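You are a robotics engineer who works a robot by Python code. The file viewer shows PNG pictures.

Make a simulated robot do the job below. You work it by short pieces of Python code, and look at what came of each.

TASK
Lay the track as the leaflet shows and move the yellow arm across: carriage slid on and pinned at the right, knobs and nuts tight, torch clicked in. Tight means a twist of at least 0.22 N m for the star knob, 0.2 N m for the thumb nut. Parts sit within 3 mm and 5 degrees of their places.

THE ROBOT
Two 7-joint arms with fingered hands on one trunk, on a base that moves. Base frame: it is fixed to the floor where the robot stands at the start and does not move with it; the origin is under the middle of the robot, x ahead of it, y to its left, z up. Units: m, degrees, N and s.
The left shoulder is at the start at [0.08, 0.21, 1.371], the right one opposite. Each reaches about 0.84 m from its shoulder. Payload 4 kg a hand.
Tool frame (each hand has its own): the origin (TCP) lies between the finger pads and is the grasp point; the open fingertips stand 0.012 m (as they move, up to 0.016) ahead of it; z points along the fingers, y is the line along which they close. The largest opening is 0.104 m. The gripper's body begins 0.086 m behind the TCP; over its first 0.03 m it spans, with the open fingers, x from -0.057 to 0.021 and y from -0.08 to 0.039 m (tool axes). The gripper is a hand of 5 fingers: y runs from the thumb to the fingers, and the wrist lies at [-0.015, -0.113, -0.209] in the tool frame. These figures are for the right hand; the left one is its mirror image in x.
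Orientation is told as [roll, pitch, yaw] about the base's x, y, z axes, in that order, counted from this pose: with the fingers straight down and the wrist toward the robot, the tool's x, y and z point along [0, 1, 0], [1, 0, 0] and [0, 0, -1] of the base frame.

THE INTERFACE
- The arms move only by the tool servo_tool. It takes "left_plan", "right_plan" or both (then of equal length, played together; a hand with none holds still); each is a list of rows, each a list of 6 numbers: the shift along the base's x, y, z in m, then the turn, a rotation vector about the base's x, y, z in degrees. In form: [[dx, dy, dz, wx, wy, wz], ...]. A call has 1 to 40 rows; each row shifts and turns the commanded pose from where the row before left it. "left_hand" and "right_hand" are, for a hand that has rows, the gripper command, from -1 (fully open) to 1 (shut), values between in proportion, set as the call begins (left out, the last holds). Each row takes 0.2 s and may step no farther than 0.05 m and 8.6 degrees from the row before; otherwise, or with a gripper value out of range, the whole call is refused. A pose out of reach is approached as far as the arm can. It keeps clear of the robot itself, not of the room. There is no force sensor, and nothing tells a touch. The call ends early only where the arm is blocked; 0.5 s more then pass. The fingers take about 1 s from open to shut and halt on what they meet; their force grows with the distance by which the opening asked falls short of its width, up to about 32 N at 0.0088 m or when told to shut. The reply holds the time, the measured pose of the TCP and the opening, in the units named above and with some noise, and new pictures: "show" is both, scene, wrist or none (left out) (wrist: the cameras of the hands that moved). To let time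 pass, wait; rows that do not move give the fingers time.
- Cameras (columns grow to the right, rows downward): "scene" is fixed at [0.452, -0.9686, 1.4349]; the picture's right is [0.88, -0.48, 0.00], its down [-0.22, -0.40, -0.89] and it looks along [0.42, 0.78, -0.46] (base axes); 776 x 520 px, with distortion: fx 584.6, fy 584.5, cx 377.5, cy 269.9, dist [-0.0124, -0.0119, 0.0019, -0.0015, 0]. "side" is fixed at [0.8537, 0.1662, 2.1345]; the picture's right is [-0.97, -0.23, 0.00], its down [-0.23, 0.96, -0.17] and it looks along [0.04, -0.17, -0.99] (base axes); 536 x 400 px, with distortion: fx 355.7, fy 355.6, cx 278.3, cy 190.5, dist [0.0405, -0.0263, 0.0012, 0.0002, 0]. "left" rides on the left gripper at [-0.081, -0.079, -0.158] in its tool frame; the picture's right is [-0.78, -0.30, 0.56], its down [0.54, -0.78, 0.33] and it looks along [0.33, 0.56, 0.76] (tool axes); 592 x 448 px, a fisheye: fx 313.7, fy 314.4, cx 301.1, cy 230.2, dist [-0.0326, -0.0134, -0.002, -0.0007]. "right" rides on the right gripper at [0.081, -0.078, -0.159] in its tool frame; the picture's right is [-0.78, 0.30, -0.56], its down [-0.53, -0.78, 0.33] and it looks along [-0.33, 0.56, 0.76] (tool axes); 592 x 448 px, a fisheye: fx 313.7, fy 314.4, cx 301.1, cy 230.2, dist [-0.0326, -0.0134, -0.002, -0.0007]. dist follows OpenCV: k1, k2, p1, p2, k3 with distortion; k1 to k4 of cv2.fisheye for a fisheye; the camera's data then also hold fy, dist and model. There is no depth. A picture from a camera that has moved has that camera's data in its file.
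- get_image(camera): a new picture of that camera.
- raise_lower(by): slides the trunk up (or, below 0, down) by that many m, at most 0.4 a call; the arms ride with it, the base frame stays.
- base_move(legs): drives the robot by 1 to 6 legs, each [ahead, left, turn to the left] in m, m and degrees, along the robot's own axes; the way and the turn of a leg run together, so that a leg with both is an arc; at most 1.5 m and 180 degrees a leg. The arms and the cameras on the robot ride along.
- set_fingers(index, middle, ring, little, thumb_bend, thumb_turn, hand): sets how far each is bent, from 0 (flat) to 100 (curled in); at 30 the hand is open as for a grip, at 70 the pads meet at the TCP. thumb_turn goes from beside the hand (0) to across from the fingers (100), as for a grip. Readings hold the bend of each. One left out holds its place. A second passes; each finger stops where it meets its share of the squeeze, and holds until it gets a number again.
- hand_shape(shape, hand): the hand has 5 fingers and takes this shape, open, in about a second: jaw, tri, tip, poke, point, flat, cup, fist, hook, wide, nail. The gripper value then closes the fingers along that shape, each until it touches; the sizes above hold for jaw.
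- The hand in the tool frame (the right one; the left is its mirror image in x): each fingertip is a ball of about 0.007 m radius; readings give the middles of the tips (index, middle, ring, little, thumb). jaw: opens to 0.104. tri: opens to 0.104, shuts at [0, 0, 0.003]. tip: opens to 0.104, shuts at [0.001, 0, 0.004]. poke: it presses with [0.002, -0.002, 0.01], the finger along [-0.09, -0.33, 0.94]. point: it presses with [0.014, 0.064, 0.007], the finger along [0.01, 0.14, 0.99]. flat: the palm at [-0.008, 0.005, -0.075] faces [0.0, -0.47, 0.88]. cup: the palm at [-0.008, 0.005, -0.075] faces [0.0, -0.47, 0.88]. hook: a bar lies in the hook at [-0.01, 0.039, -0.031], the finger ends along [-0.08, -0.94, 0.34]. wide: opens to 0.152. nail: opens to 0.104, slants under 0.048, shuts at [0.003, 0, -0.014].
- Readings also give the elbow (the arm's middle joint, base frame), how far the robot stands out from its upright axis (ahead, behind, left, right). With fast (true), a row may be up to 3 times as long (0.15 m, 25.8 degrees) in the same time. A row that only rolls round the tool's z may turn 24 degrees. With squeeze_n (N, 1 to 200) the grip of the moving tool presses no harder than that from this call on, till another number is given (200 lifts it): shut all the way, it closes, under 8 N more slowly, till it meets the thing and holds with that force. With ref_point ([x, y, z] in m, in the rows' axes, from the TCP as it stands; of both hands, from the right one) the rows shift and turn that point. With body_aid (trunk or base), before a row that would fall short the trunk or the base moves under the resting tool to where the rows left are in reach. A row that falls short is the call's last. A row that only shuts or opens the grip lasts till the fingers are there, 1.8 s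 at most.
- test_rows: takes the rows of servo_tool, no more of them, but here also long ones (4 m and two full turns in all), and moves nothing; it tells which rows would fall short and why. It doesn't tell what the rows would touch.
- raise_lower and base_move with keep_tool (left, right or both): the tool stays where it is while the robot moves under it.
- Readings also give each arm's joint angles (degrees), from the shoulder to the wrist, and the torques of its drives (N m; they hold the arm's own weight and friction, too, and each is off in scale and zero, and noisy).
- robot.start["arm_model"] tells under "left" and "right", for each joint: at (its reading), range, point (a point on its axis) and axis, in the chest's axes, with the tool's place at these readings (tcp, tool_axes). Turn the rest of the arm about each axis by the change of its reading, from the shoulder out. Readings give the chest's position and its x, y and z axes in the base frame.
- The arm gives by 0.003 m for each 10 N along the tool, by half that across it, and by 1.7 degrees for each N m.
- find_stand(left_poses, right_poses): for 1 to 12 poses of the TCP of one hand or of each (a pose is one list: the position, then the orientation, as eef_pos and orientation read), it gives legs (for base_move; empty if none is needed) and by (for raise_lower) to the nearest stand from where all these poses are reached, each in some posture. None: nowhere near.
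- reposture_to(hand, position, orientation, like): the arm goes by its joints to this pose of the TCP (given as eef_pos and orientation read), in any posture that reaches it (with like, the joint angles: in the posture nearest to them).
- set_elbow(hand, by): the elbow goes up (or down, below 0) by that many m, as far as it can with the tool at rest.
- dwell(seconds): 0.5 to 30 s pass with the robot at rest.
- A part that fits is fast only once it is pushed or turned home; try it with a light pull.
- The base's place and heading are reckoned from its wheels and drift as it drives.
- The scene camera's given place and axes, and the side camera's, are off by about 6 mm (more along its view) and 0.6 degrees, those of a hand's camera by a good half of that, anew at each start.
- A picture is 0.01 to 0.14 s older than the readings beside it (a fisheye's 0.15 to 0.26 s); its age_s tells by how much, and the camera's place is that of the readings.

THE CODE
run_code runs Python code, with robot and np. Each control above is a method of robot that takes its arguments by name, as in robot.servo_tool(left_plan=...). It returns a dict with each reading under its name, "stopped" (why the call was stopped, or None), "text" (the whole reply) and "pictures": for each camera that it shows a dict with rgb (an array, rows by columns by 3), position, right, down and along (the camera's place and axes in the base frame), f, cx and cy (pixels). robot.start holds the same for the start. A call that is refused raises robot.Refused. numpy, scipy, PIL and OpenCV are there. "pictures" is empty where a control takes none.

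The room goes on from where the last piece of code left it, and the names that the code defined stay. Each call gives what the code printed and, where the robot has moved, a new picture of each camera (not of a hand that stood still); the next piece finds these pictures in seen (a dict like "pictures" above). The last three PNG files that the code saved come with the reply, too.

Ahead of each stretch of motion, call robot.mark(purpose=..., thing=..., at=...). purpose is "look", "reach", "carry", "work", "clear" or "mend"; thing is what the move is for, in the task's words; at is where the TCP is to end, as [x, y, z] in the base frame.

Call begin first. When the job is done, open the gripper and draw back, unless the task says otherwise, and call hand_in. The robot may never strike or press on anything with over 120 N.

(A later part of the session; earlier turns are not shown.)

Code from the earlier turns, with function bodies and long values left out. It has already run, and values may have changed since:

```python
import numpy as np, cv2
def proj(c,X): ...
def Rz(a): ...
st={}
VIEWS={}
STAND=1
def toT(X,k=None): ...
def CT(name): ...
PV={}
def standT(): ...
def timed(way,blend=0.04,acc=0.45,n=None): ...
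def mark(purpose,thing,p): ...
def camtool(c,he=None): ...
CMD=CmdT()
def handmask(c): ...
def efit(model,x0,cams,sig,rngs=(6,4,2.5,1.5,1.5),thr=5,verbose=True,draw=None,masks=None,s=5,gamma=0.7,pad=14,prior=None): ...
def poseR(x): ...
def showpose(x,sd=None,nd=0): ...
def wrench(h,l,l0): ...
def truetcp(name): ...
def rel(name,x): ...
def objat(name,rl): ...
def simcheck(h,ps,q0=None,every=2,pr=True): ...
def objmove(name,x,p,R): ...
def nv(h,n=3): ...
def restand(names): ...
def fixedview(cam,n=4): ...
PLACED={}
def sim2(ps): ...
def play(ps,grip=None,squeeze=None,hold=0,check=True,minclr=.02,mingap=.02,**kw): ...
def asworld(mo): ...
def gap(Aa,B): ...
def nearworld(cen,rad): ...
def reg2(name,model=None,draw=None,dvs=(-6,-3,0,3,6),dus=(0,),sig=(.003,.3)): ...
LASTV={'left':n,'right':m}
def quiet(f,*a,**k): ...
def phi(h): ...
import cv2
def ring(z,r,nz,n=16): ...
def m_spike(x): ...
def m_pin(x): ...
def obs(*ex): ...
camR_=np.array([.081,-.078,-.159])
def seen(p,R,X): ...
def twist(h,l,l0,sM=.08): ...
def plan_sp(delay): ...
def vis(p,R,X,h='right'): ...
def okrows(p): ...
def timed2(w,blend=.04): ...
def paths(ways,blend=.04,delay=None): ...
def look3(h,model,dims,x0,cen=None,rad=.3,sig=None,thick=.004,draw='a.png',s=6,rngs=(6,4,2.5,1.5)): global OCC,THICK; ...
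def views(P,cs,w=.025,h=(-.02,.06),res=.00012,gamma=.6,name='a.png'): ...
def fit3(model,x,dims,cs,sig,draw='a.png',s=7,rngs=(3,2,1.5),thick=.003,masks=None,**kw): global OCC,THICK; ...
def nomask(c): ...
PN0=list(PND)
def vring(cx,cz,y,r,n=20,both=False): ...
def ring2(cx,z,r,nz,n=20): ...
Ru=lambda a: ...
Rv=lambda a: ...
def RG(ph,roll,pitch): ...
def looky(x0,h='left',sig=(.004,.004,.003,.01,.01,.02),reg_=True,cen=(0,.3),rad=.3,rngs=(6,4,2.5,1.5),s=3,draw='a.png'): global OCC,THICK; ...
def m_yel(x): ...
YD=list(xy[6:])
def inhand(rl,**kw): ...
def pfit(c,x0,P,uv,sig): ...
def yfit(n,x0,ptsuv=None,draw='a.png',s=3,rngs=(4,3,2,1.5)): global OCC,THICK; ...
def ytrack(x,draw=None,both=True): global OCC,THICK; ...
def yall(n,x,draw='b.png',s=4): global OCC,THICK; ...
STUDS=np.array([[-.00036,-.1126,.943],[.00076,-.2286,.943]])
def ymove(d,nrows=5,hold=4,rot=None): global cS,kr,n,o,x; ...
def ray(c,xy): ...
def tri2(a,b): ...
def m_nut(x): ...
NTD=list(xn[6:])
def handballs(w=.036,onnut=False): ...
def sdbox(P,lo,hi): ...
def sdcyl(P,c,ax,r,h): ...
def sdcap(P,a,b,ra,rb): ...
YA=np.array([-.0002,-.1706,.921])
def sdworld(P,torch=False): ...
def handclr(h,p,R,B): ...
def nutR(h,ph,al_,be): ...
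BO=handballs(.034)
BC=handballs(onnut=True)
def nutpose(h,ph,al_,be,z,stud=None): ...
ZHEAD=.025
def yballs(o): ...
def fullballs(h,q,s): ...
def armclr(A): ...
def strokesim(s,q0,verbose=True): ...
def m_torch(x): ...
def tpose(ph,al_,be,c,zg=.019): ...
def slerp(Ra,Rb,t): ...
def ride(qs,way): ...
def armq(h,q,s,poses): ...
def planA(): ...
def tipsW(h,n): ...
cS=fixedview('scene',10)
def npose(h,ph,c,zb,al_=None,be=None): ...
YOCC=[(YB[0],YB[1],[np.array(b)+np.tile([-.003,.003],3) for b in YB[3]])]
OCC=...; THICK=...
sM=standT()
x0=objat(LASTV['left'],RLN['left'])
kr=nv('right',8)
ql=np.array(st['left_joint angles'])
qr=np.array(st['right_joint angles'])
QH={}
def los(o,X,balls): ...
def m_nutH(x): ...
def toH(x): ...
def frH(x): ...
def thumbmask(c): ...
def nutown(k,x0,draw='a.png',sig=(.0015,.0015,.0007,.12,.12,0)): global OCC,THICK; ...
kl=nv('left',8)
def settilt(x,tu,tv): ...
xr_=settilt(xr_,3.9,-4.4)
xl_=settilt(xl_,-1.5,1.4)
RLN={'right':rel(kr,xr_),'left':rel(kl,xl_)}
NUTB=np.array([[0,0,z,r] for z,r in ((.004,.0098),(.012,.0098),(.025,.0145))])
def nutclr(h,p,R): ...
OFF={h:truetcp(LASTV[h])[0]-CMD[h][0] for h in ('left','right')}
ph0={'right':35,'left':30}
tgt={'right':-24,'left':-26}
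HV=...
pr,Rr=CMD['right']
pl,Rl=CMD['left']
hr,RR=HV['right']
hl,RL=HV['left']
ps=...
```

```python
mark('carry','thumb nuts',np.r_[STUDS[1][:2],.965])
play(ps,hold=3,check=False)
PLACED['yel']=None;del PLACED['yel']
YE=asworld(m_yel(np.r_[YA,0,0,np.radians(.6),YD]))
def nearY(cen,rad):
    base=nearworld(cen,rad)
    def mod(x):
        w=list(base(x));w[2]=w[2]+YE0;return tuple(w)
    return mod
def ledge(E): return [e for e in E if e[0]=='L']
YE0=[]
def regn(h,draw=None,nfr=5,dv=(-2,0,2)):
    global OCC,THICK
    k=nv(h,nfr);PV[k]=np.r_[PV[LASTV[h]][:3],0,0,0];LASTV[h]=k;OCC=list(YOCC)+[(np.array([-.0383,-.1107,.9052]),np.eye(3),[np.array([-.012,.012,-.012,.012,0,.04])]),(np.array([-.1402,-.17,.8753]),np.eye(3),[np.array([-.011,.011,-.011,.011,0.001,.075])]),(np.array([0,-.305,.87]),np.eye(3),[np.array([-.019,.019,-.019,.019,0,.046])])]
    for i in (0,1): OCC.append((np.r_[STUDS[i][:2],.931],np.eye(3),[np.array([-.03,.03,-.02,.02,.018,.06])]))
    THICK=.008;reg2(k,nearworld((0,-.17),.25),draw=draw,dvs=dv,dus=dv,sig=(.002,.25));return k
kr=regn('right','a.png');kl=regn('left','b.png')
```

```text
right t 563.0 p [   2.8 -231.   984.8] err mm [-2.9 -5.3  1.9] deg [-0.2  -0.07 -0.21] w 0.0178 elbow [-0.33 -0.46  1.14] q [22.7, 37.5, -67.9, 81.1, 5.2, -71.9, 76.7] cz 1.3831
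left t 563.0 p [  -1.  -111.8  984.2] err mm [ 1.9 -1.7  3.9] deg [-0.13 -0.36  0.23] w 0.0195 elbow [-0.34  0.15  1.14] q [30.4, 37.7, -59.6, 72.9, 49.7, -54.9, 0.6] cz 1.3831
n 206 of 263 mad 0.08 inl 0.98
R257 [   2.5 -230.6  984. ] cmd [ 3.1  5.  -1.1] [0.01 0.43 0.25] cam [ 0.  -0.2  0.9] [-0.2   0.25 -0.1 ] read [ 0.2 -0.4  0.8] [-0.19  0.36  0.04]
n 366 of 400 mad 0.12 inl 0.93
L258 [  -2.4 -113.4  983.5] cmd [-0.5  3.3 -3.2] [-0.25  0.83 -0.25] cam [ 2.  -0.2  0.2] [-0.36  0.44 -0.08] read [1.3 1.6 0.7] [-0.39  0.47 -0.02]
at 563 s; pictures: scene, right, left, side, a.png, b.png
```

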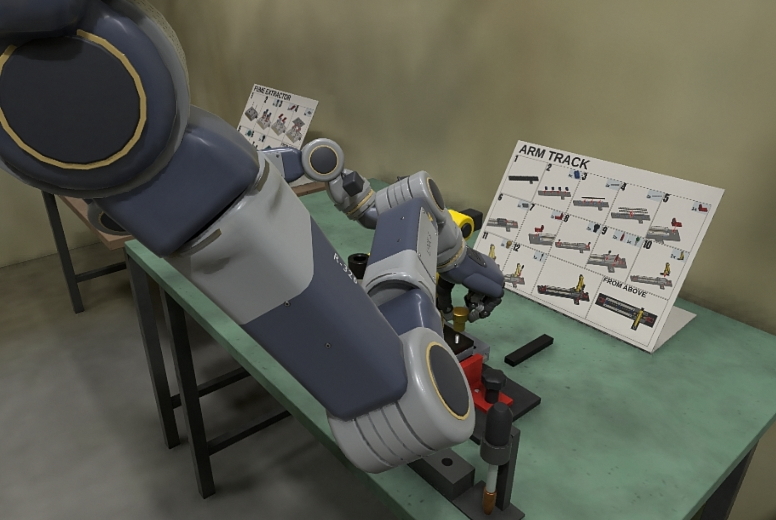

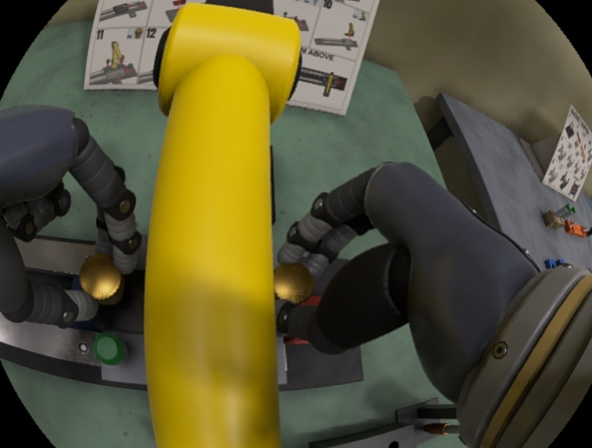

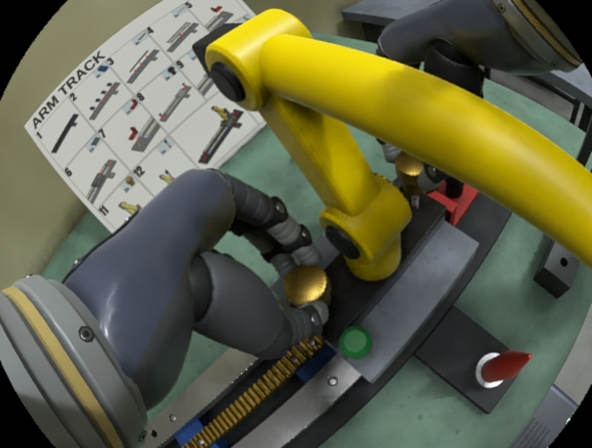

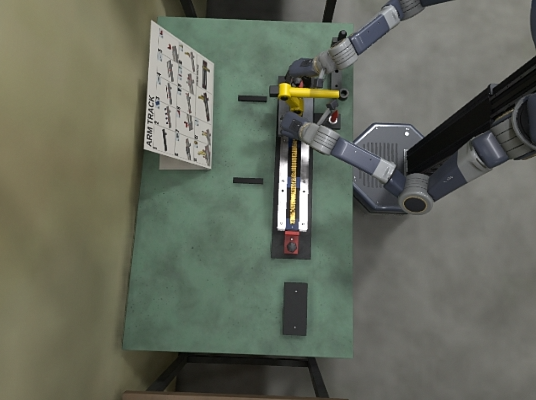

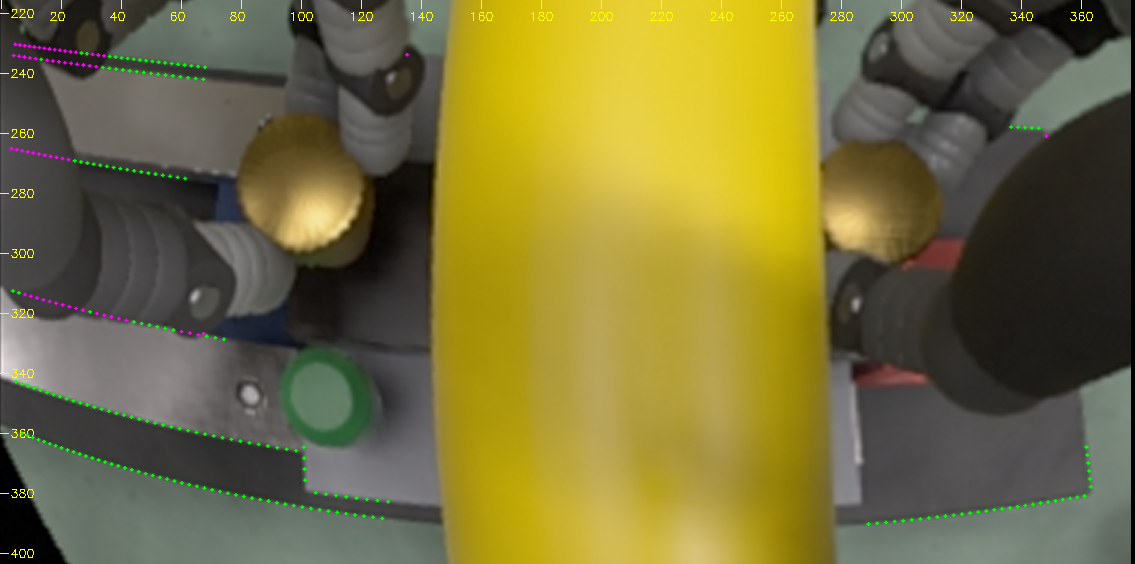

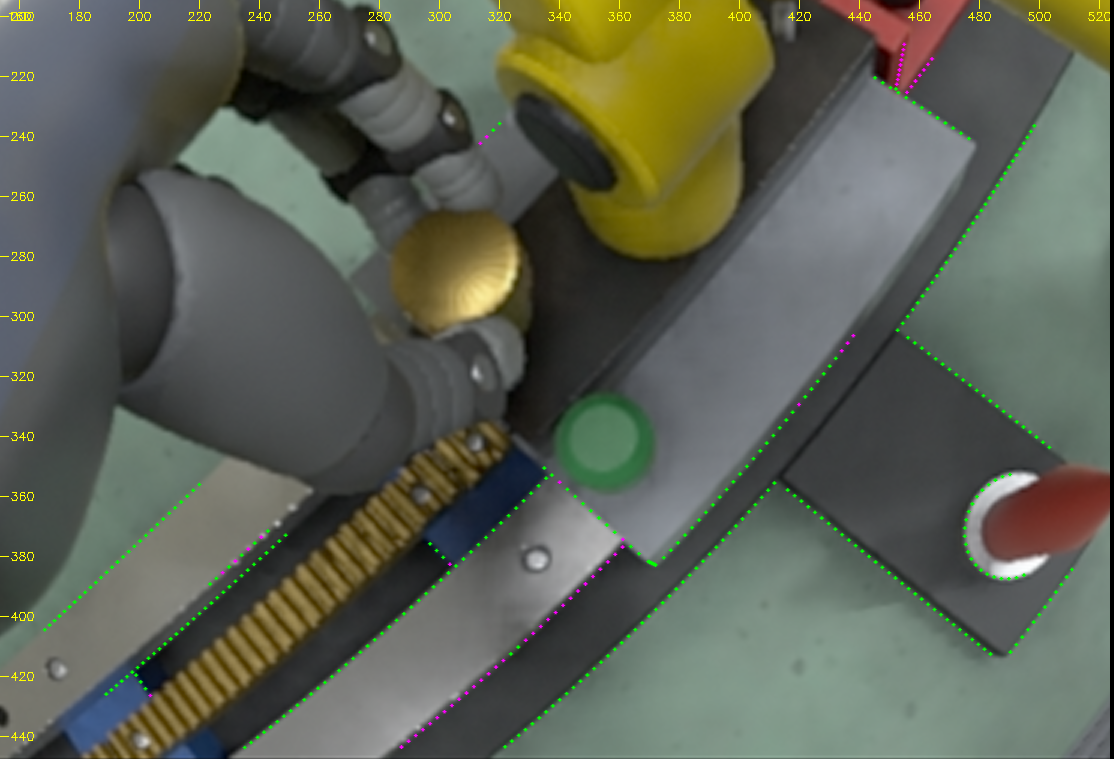

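```python
cS=fixedview('scene',10)
views(STUDS[1],[cS,CT(kl)],w=.025,h=(-.025,.055),res=.0001,name='a.png',gamma=.55)
xl_=objat(kl,RLN['left']);xr_=objat(kr,RLN['right']);print('pred',(xl_[:3]-STUDS[0])*1000,np.degrees(xl_[3:]),(xr_[:3]-STUDS[1])*1000,np.degrees(xr_[3:]))
THICK=.002;OCC=[];xl_[5]=0;xl_=settilt(xl_,0,0)
x,sd=efit(m_nutH,np.r_[toH(xl_),NTD],[CT(kl),CT(kr)],[.002,.002,.002,.03,.03,0]+[0]*4,rngs=(4,2.5,1.5,1.2),thr=2.5,masks=[thumbmask(CT(kl)),nomask(CT(kr))],draw='b.png',s=10);showpose(x[:6],sd);xl_=frH(x);print('left bottom - stud',((xl_[:3]-STUDS[0])*1000).round(1))
xp=fit3(m_pin,np.r_[-.0383,-.1107,.9052,0,0,0],PN0,[CT(kl)],[.002,.002,0,0,0,0],masks=[nomask(CT(kl))],draw=None)
xp=fit3(m_pin,np.r_[-.0383,-.1107,.9052,0,0,0],PN0,[CT(kr)],[.002,.002,0,0,0,0],masks=[nomask(CT(kr))],draw=None)
THICK=.006;xy_,sd=efit(m_yel,np.r_[YA,0,0,.0105,YD],[CT(kl)],[.002,.002,.001,.005,.005,.01]+[0]*17,rngs=(3,2,1.5),thr=3,masks=[handmask(CT(kl))],draw='c.png',s=3);showpose(xy_[:6],sd)
```

```text
right dir [ 0.66 -0.75  0.  ] el 33
 right dir [-0.81 -0.59  0.  ] el 54
pred [-2.0081 -1.3618 10.0247] [  0.4369  -0.1979 -56.0832] [ 1.2508 -0.5488  9.9747] [  0.1716   0.2825 -59.0202]
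n 111 of 145 mad 0.29 inl 0.75
pos [  -1.89 -115.04  979.33] rpy [-0.41  0.67  0.  ] dims [] sd [0.15 0.08 0.35] [0.4  0.42 0.  ]
left bottom - stud [-1.8 -2.6  9.8]
n 105 of 125 mad 0.35 inl 0.71
pos [ -38.93 -110.98  905.2 ] rpy [0. 0. 0.] dims [] sd [0.1  0.08 0.  ] [0. 0. 0.]
n 105 of 123 mad 0.24 inl 0.7
pos [ -38.49 -111.47  905.2 ] rpy [0. 0. 0.] dims [] sd [0.08 0.09 0.  ] [0. 0. 0.]
n 173 of 211 mad 0.2 inl 0.79
pos [  -0.47 -171.01  920.69] rpy [0.13 0.09 0.41] dims [] sd [0.1  0.11 0.21] [0.08 0.17 0.11]
at 563 s; pictures: a.png, b.png, c.png
```

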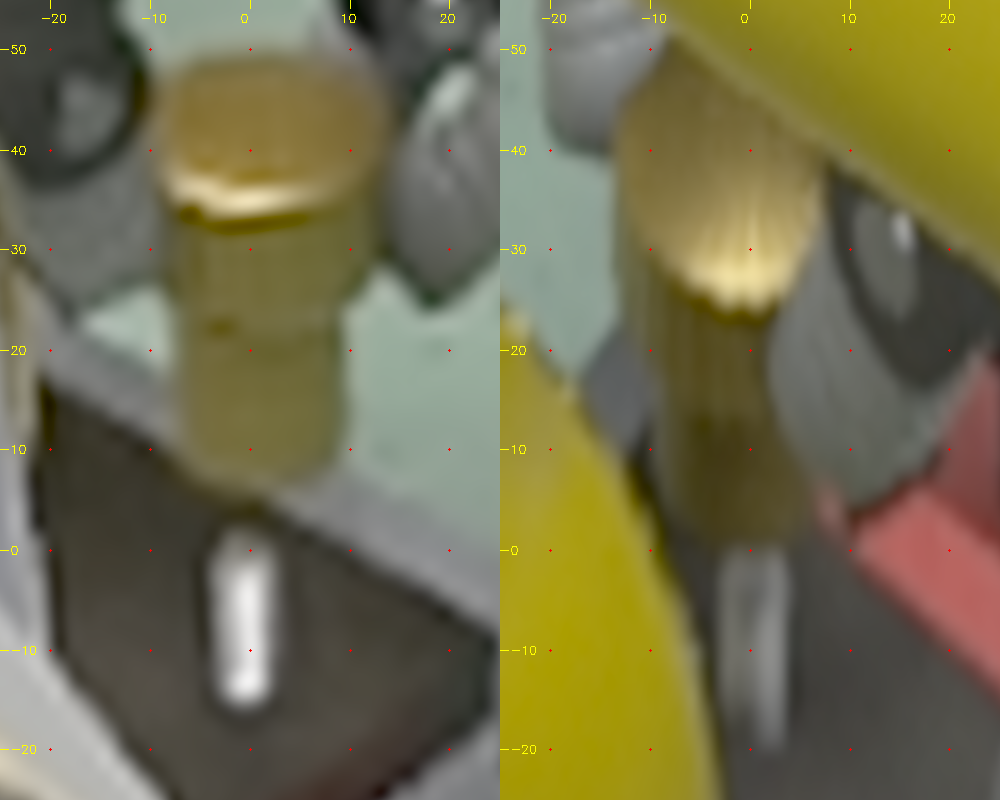

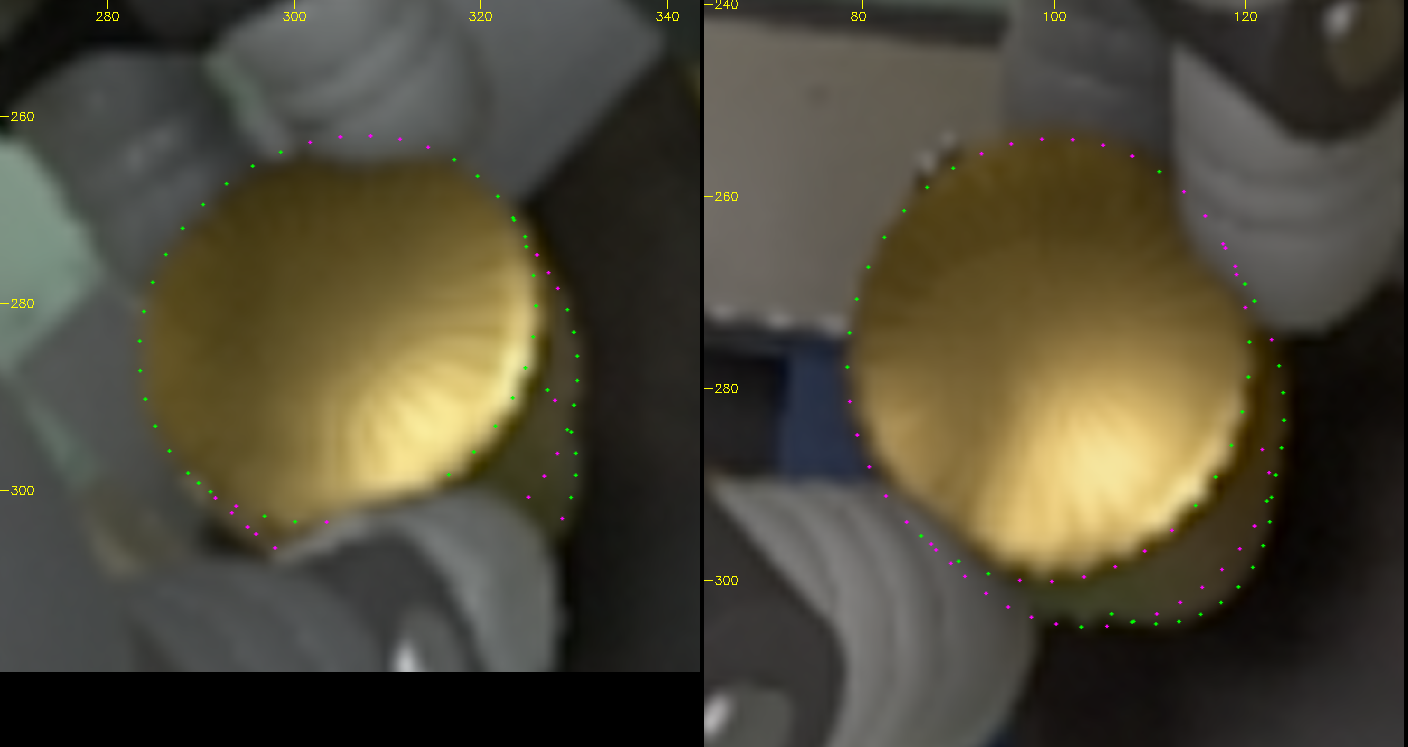

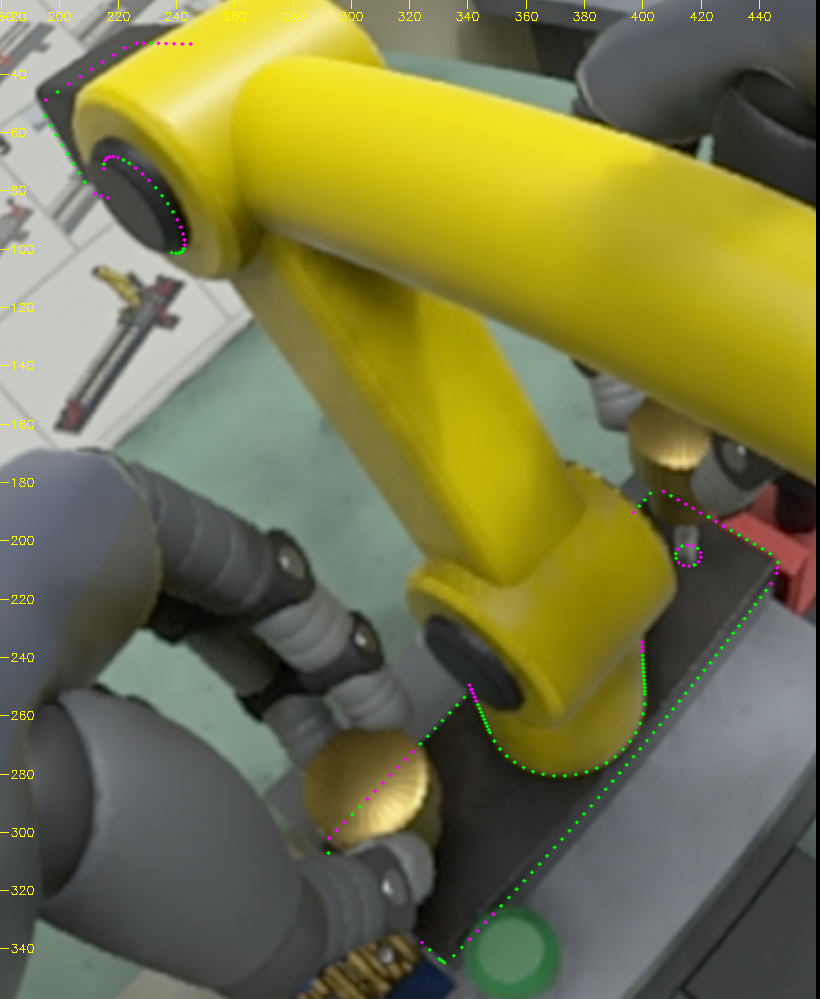

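```python
def nmove(dR,dL,nrows=5,hold=3,grip=None,squeeze=None):
    ps={h:timed([CMD[h],(CMD[h][0]+np.array(d)/1000,CMD[h][1],.01)],n=nrows) for h,d in (('right',dR),('left',dL)) if d is not None}
    return play(ps,hold=hold,check=False,grip=grip,squeeze=squeeze)
def nlook():
    global kr,kl,cS,xl_,THICK,OCC
    kr=quiet(regn,'right',dv=(0,));kl=quiet(regn,'left',dv=(0,));cS=fixedview('scene',10)
    views(STUDS[1],[cS,CT(kl)],w=.025,h=(-.025,.05),res=.0001,name='a.png',gamma=.55)
    x0=objat(kl,RLN['left']);x0[3:]=0;THICK=.002;OCC=[]
    x,sd=efit(m_nutH,np.r_[toH(x0),NTD],[CT(kl),CT(kr)],[.002,.002,.002,.03,.03,0]+[0]*4,rngs=(4,2.5,1.5,1.2),thr=2.5,masks=[thumbmask(CT(kl)),nomask(CT(kr))],draw='b.png',s=10);showpose(x[:6],sd);xl_=frH(x)
    THICK=.006;xy_,sd=efit(m_yel,np.r_[YA,0,0,.0105,YD],[CT(kl)],[.002,.002,.001,.005,.005,.01]+[0]*17,rngs=(3,2,1.5),thr=3,masks=[handmask(CT(kl))],verbose=False);showpose(xy_[:6],sd)
    sl=xy_[:3]+poseR(xy_)@[0,.058,.0235];print('left bottom - stud',((xl_[:3]-STUDS[0])*1000).round(1),'- hole',((xl_[:3]-sl)*1000).round(1),'right pred',((objat(kr,RLN['right'])[:3]-STUDS[1])*1000).round(1))
    for h in ('right','left'): print(h,np.round(np.array(st[h+'_fingertips'])[[0,1,4]]*1000,1).tolist(),st[h+'_joint torques'])
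RLN['left']=rel(kl,xl_)
nmove([-1.7,.3,-5.5],[1.2,1.8,-5.]);nlook()
```

```text
right t 564.7 p [   1.  -230.9  979.6] err mm [-2.9 -5.6  2.2] deg [-0.11 -0.11 -0.21] w 0.0178 elbow [-0.33 -0.46  1.14] q [22.8, 36.8, -68.2, 80.8, 4.6, -71.2, 76.9] cz 1.3831
left t 564.7 p [   0.  -110.2  978.9] err mm [ 1.7 -2.   3.6] deg [-0.13 -0.36  0.23] w 0.0191 elbow [-0.34  0.15  1.14] q [30.8, 38.2, -60.7, 71.8, 50.8, -53.7, 0.1] cz 1.3831
 right dir [ 0.66 -0.75  0.  ] el 33
 right dir [-0.82 -0.57  0.  ] el 53
n 118 of 149 mad 0.28 inl 0.8
pos [   0.71 -112.5   973.77] rpy [-0.01  0.91  0.  ] dims [] sd [0.14 0.08 0.33] [0.41 0.4  0.  ]
pos [  -0.51 -171.01  920.82] rpy [0.1  0.05 0.4 ] dims [] sd [0.09 0.1  0.19] [0.08 0.16 0.11]
left bottom - stud [0.7 0.1 4.3] - hole [1.2 0.5 4.4] right pred [-0.7  0.   4.3]
right [[8.8, 14.4, 4.2], [-8.7, 12.7, 3.8], [-0.7, -19.5, 3.3]] [-0.58, 11.49, 2.86, 4.94, -0.82, 0.6, 0.04]
left [[-9.2, 14.8, 4.2], [9.1, 15.4, 2.5], [1.4, -19.9, 2.8]] [-0.04, 10.76, 3.49, 4.94, 0.4, 0.93, -0.06]
at 565 s; pictures: scene, right, left, side, a.png, b.png
```

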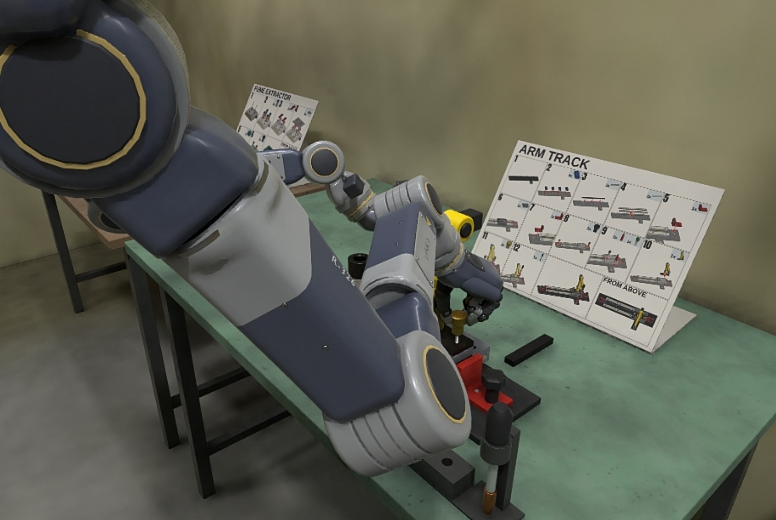

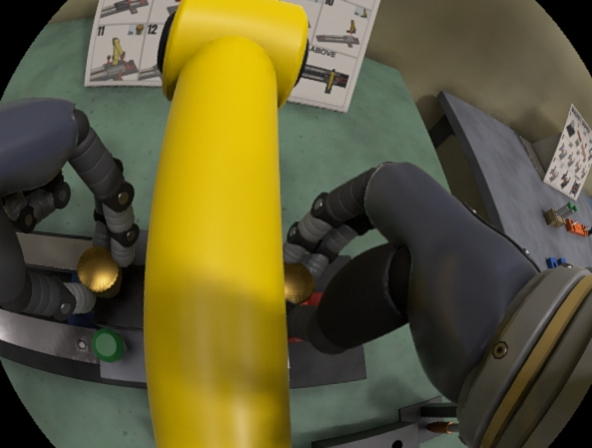

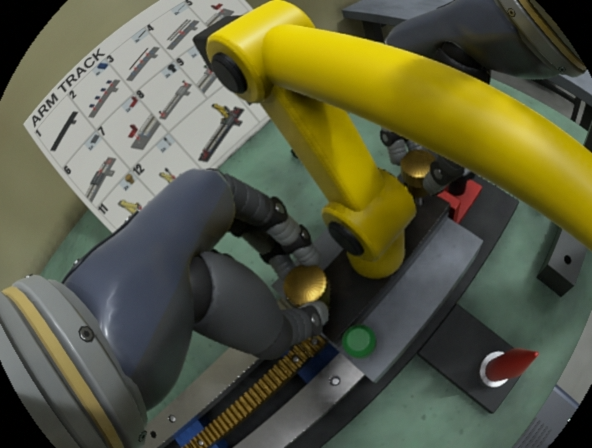

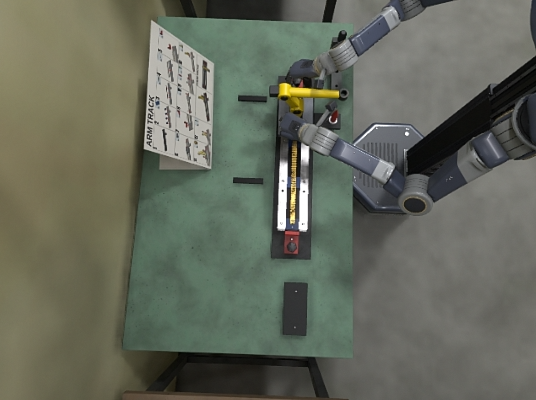

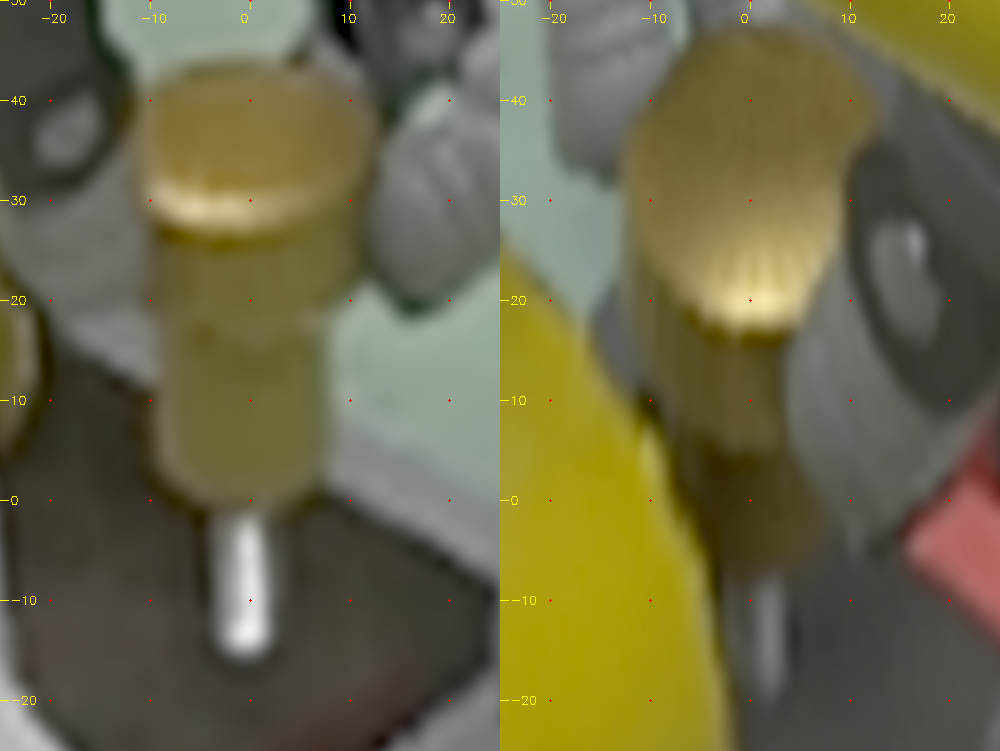

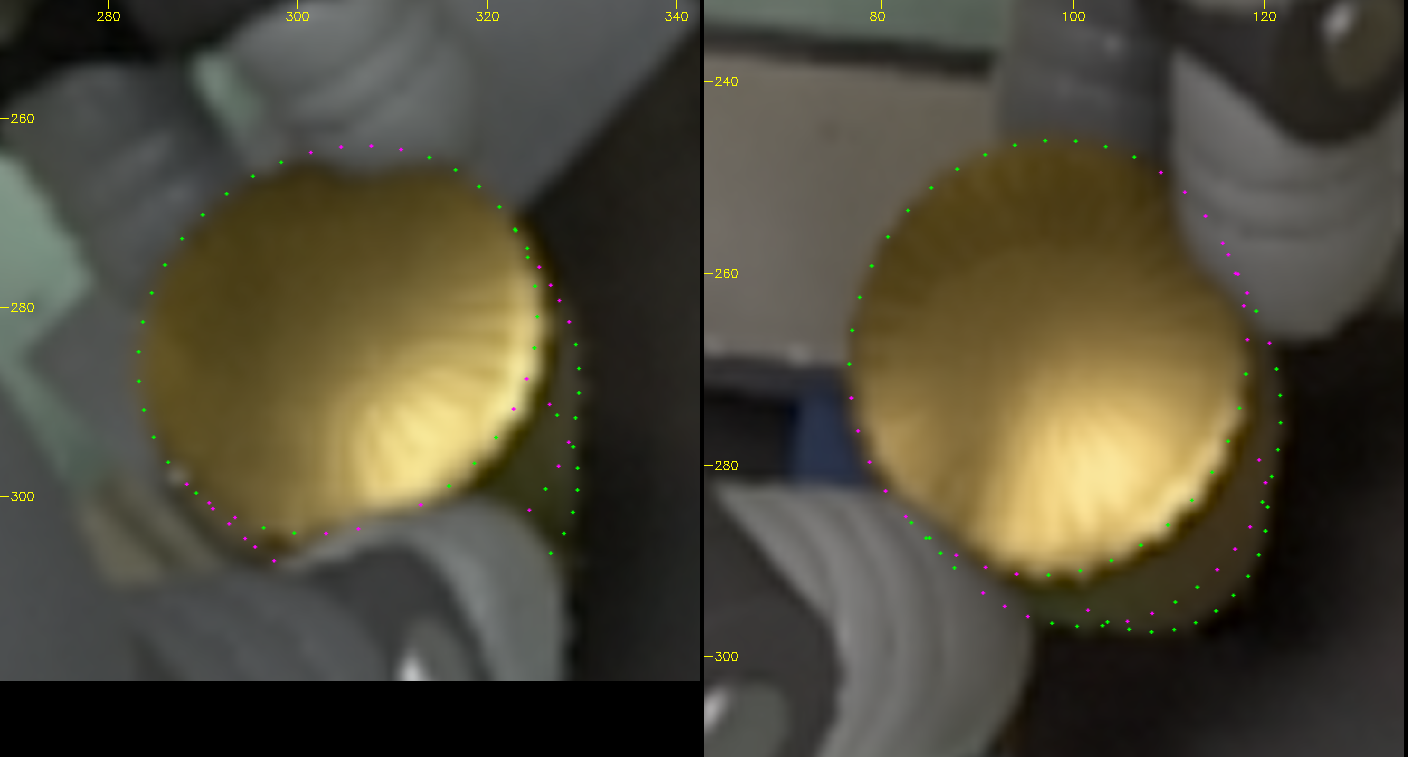

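```python
RLN['left']=rel(kl,xl_);LA=dict(st);ps={}
for h,d in (('right',[0,0,0]),('left',[-.0007,-.0002,0])):
    p,R=CMD[h];d=np.array(d);ps[h]=[(p,R),(p+d*.6+[0,0,-.0006],R),(p+d+[0,0,-.0018],R)]+[(p+d+[0,0,-z/1000],R) for z in (3.3,4.8,6.3,7.8,9.2,10.3)]
play(ps,hold=3,check=False)
for h in ps: print(h,'F',wrench(h,st,LA)[0].round(1))
nlook()
```

```text
right t 567.0 p [   1.2 -229.7  967.7] err mm [-2.7 -4.4  0.6] deg [-0.11 -0.11 -0.21] w 0.0178 elbow [-0.34 -0.46  1.14] q [22.6, 36.1, -68.3, 79.2, 3.8, -69.5, 77.3] cz 1.3831
left t 567.0 p [  -0.8 -111.1  967.1] err mm [ 1.6 -2.7  2.1] deg [-0.13 -0.36  0.23] w 0.0191 elbow [-0.35  0.15  1.14] q [30.7, 37.3, -60.8, 70.6, 50.8, -52.4, -1.1] cz 1.3831
right F [-0.4 -0.3 -0.3]
left F [ 3.3 -1.5 -0.5]
 right dir [ 0.66 -0.75  0.  ] el 33
 right dir [-0.82 -0.57  0.  ] el 51
n 119 of 147 mad 0.28 inl 0.85
pos [  -0.55 -112.16  962.74] rpy [-0.42  0.39  0.  ] dims [] sd [0.14 0.08 0.33] [0.39 0.42 0.  ]
pos [  -0.7  -170.94  921.31] rpy [0.03 0.03 0.39] dims [] sd [0.09 0.11 0.2 ] [0.09 0.2  0.11]
left bottom - stud [-0.4  0.3 -6.8] - hole [ 0.4  0.6 -7.1] right pred [-0.3  0.6 -6.1]
right [[8.8, 14.4, 4.2], [-8.7, 12.7, 3.8], [-0.7, -19.5, 3.3]] [-0.68, 11.54, 2.88, 4.97, -0.78, 0.58, 0.02]
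left [[-9.2, 14.8, 4.2], [9.1, 15.4, 2.5], [1.4, -19.9, 2.8]] [0.55, 10.69, 3.49, 5.13, 0.34, 0.94, -0.07]
at 567 s; pictures: scene, right, left, side, a.png, b.png
```

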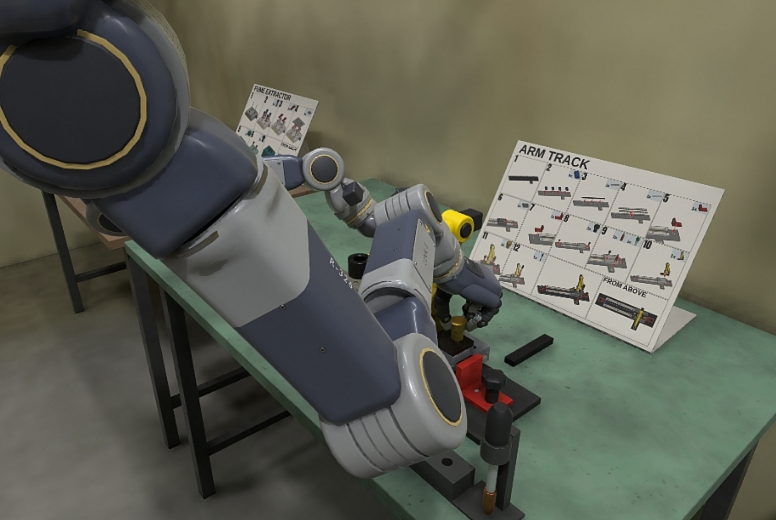

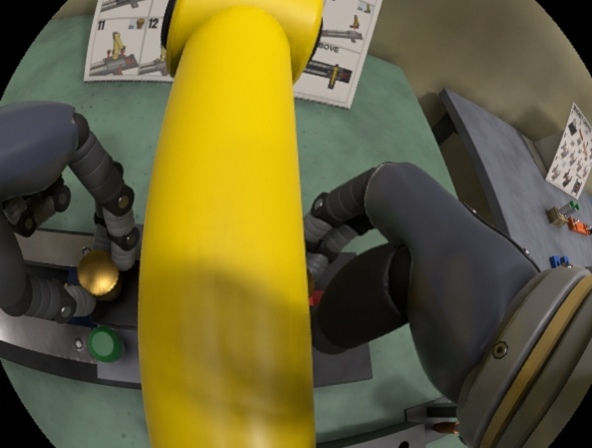

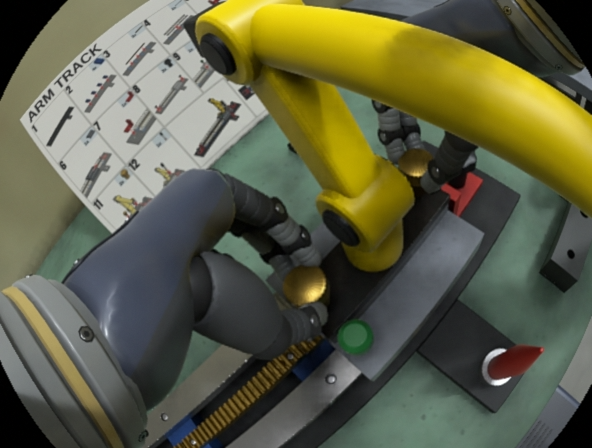

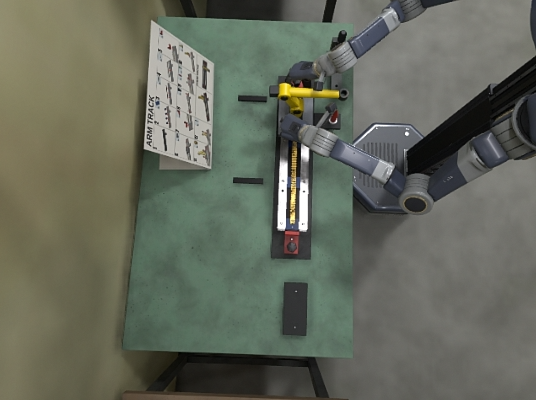

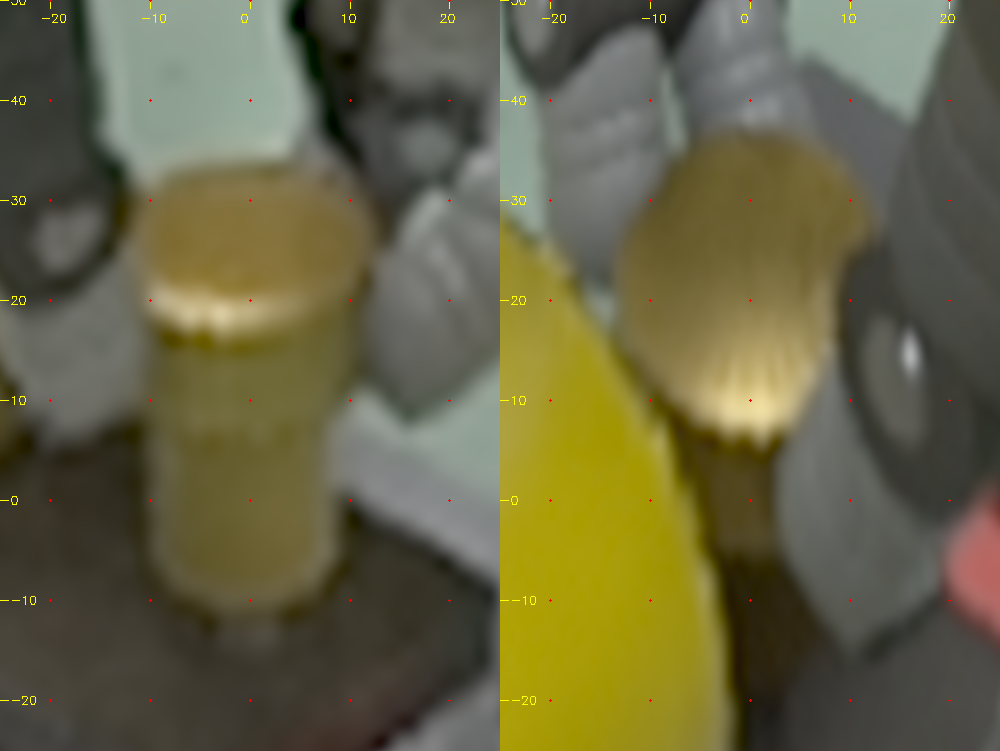

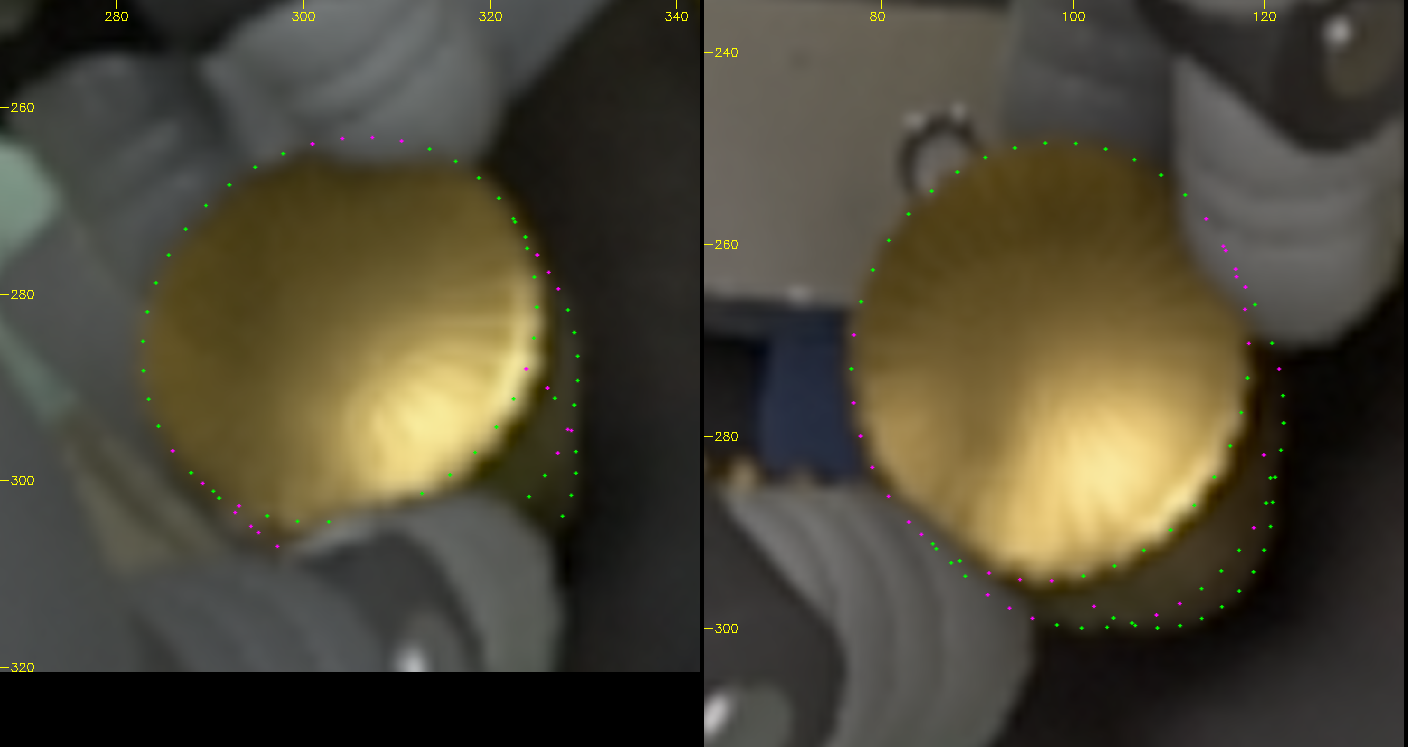

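```python
def axis(h):
    """where the stud's axis lies in commanded coordinates"""
    return AX[h]
AX={}
for h,i,k in (('right',1,kr),('left',0,kl)):
    AX[h]=STUDS[i][:2]+np.array([-.0003,-.0002])-(truetcp(k)[0]-CMD[h][0])[:2]
print(AX)
def orbit(h,deg,dz=0,n=None,step=8.4,ease=True):
    p,R=CMD[h];c=np.r_[AX[h],p[2]];n=n or int(np.ceil(abs(deg)/step))+(1 if ease else 0);w=np.ones(n)
    if ease and n>2: w[0]=w[-1]=.5
    return [(c+Rz(np.radians(deg*s))@(p-c)+[0,0,dz*s],Rz(np.radians(deg*s))@R) for s in np.r_[0,np.cumsum(w)/w.sum()]]
def phin(h):
    y=CMD[h][1][:,1];return np.degrees(np.arctan2(y[1],y[0]))
def clrnow(h,B=BO,P=None):
    P=P or CMD[h];off=truetcp(LASTV[h])[0]-toT(VIEWS[LASTV[h]]['cmd'][0],STAND);c=handclr(h,P[0]+off,P[1],B);return round(c[0]*1000,1),c[1],c[2]
print(phin('right'),phin('left'));LA=dict(st)
ps={h:orbit(h,-10,-.0035,n=5) for h in ('right','left')};print([clrnow(h,BO,ps[h][-1]) for h in ps])
mark('work','thumb nuts',np.r_[STUDS[1][:2],.962])
play(ps,hold=3,check=False)
for h in ps: print(h,'F',wrench(h,st,LA)[0].round(1))
nlook()
```

```text
{'right': array([ 0.0034, -0.2247]), 'left': array([-0.0015, -0.11  ])}
-23.878477224332336 -25.620529718631598
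[(np.float64(13.8), 'hub', 'thumb'), (np.float64(5.3), 'cap', 'index')]
right t 568.7 p [   0.5 -230.4  964.2] err mm [-3.3 -5.   0.6] deg [-0.21 -0.04 -0.41] w 0.0191 elbow [-0.33 -0.45  1.14] q [17.7, 36.6, -66.8, 77.2, -0.4, -75.5, 88.7] cz 1.3812
left t 568.7 p [   1.4 -112.3  965.1] err mm [ 3.5 -4.   3.6] deg [-0.3  -0.14  0.33] w 0.0198 elbow [-0.33  0.15  1.15] q [28.3, 41.1, -59.5, 64.0, 62.3, -54.9, -16.1] cz 1.3812
right F [ 0.3 -1.  -0.1]
left F [-5.   1.   2.8]
 right dir [ 0.66 -0.75  0.  ] el 33
 right dir [-0.86 -0.52  0.  ] el 49
n 90 of 140 mad 0.26 inl 0.76
pos [   0.05 -112.89  959.16] rpy [-1.8  -0.52  0.  ] dims [] sd [0.11 0.08 0.32] [0.59 0.56 0.  ]
pos [  -0.68 -170.81  921.42] rpy [0.13 0.11 0.53] dims [] sd [0.1  0.11 0.17] [0.09 0.13 0.11]
left bottom - stud [  0.6  -1.1 -10.3] - hole [  1.5  -0.8 -10.9] right pred [ -1.    1.  -16.1]
right [[9.1, 12.1, 3.1], [-8.7, 12.7, 3.8], [0.1, -19.7, 3.2]] [-1.01, 12.23, 2.52, 5.38, -0.8, 0.84, 0.06]
left [[-7.5, 15.3, 4.5], [9.1, 15.4, 2.5], [-0.3, -19.4, 3.5]] [0.1, 10.51, 2.86, 3.98, 0.32, 0.51, -0.06]
at 569 s; pictures: scene, right, left, side, a.png, b.png
```

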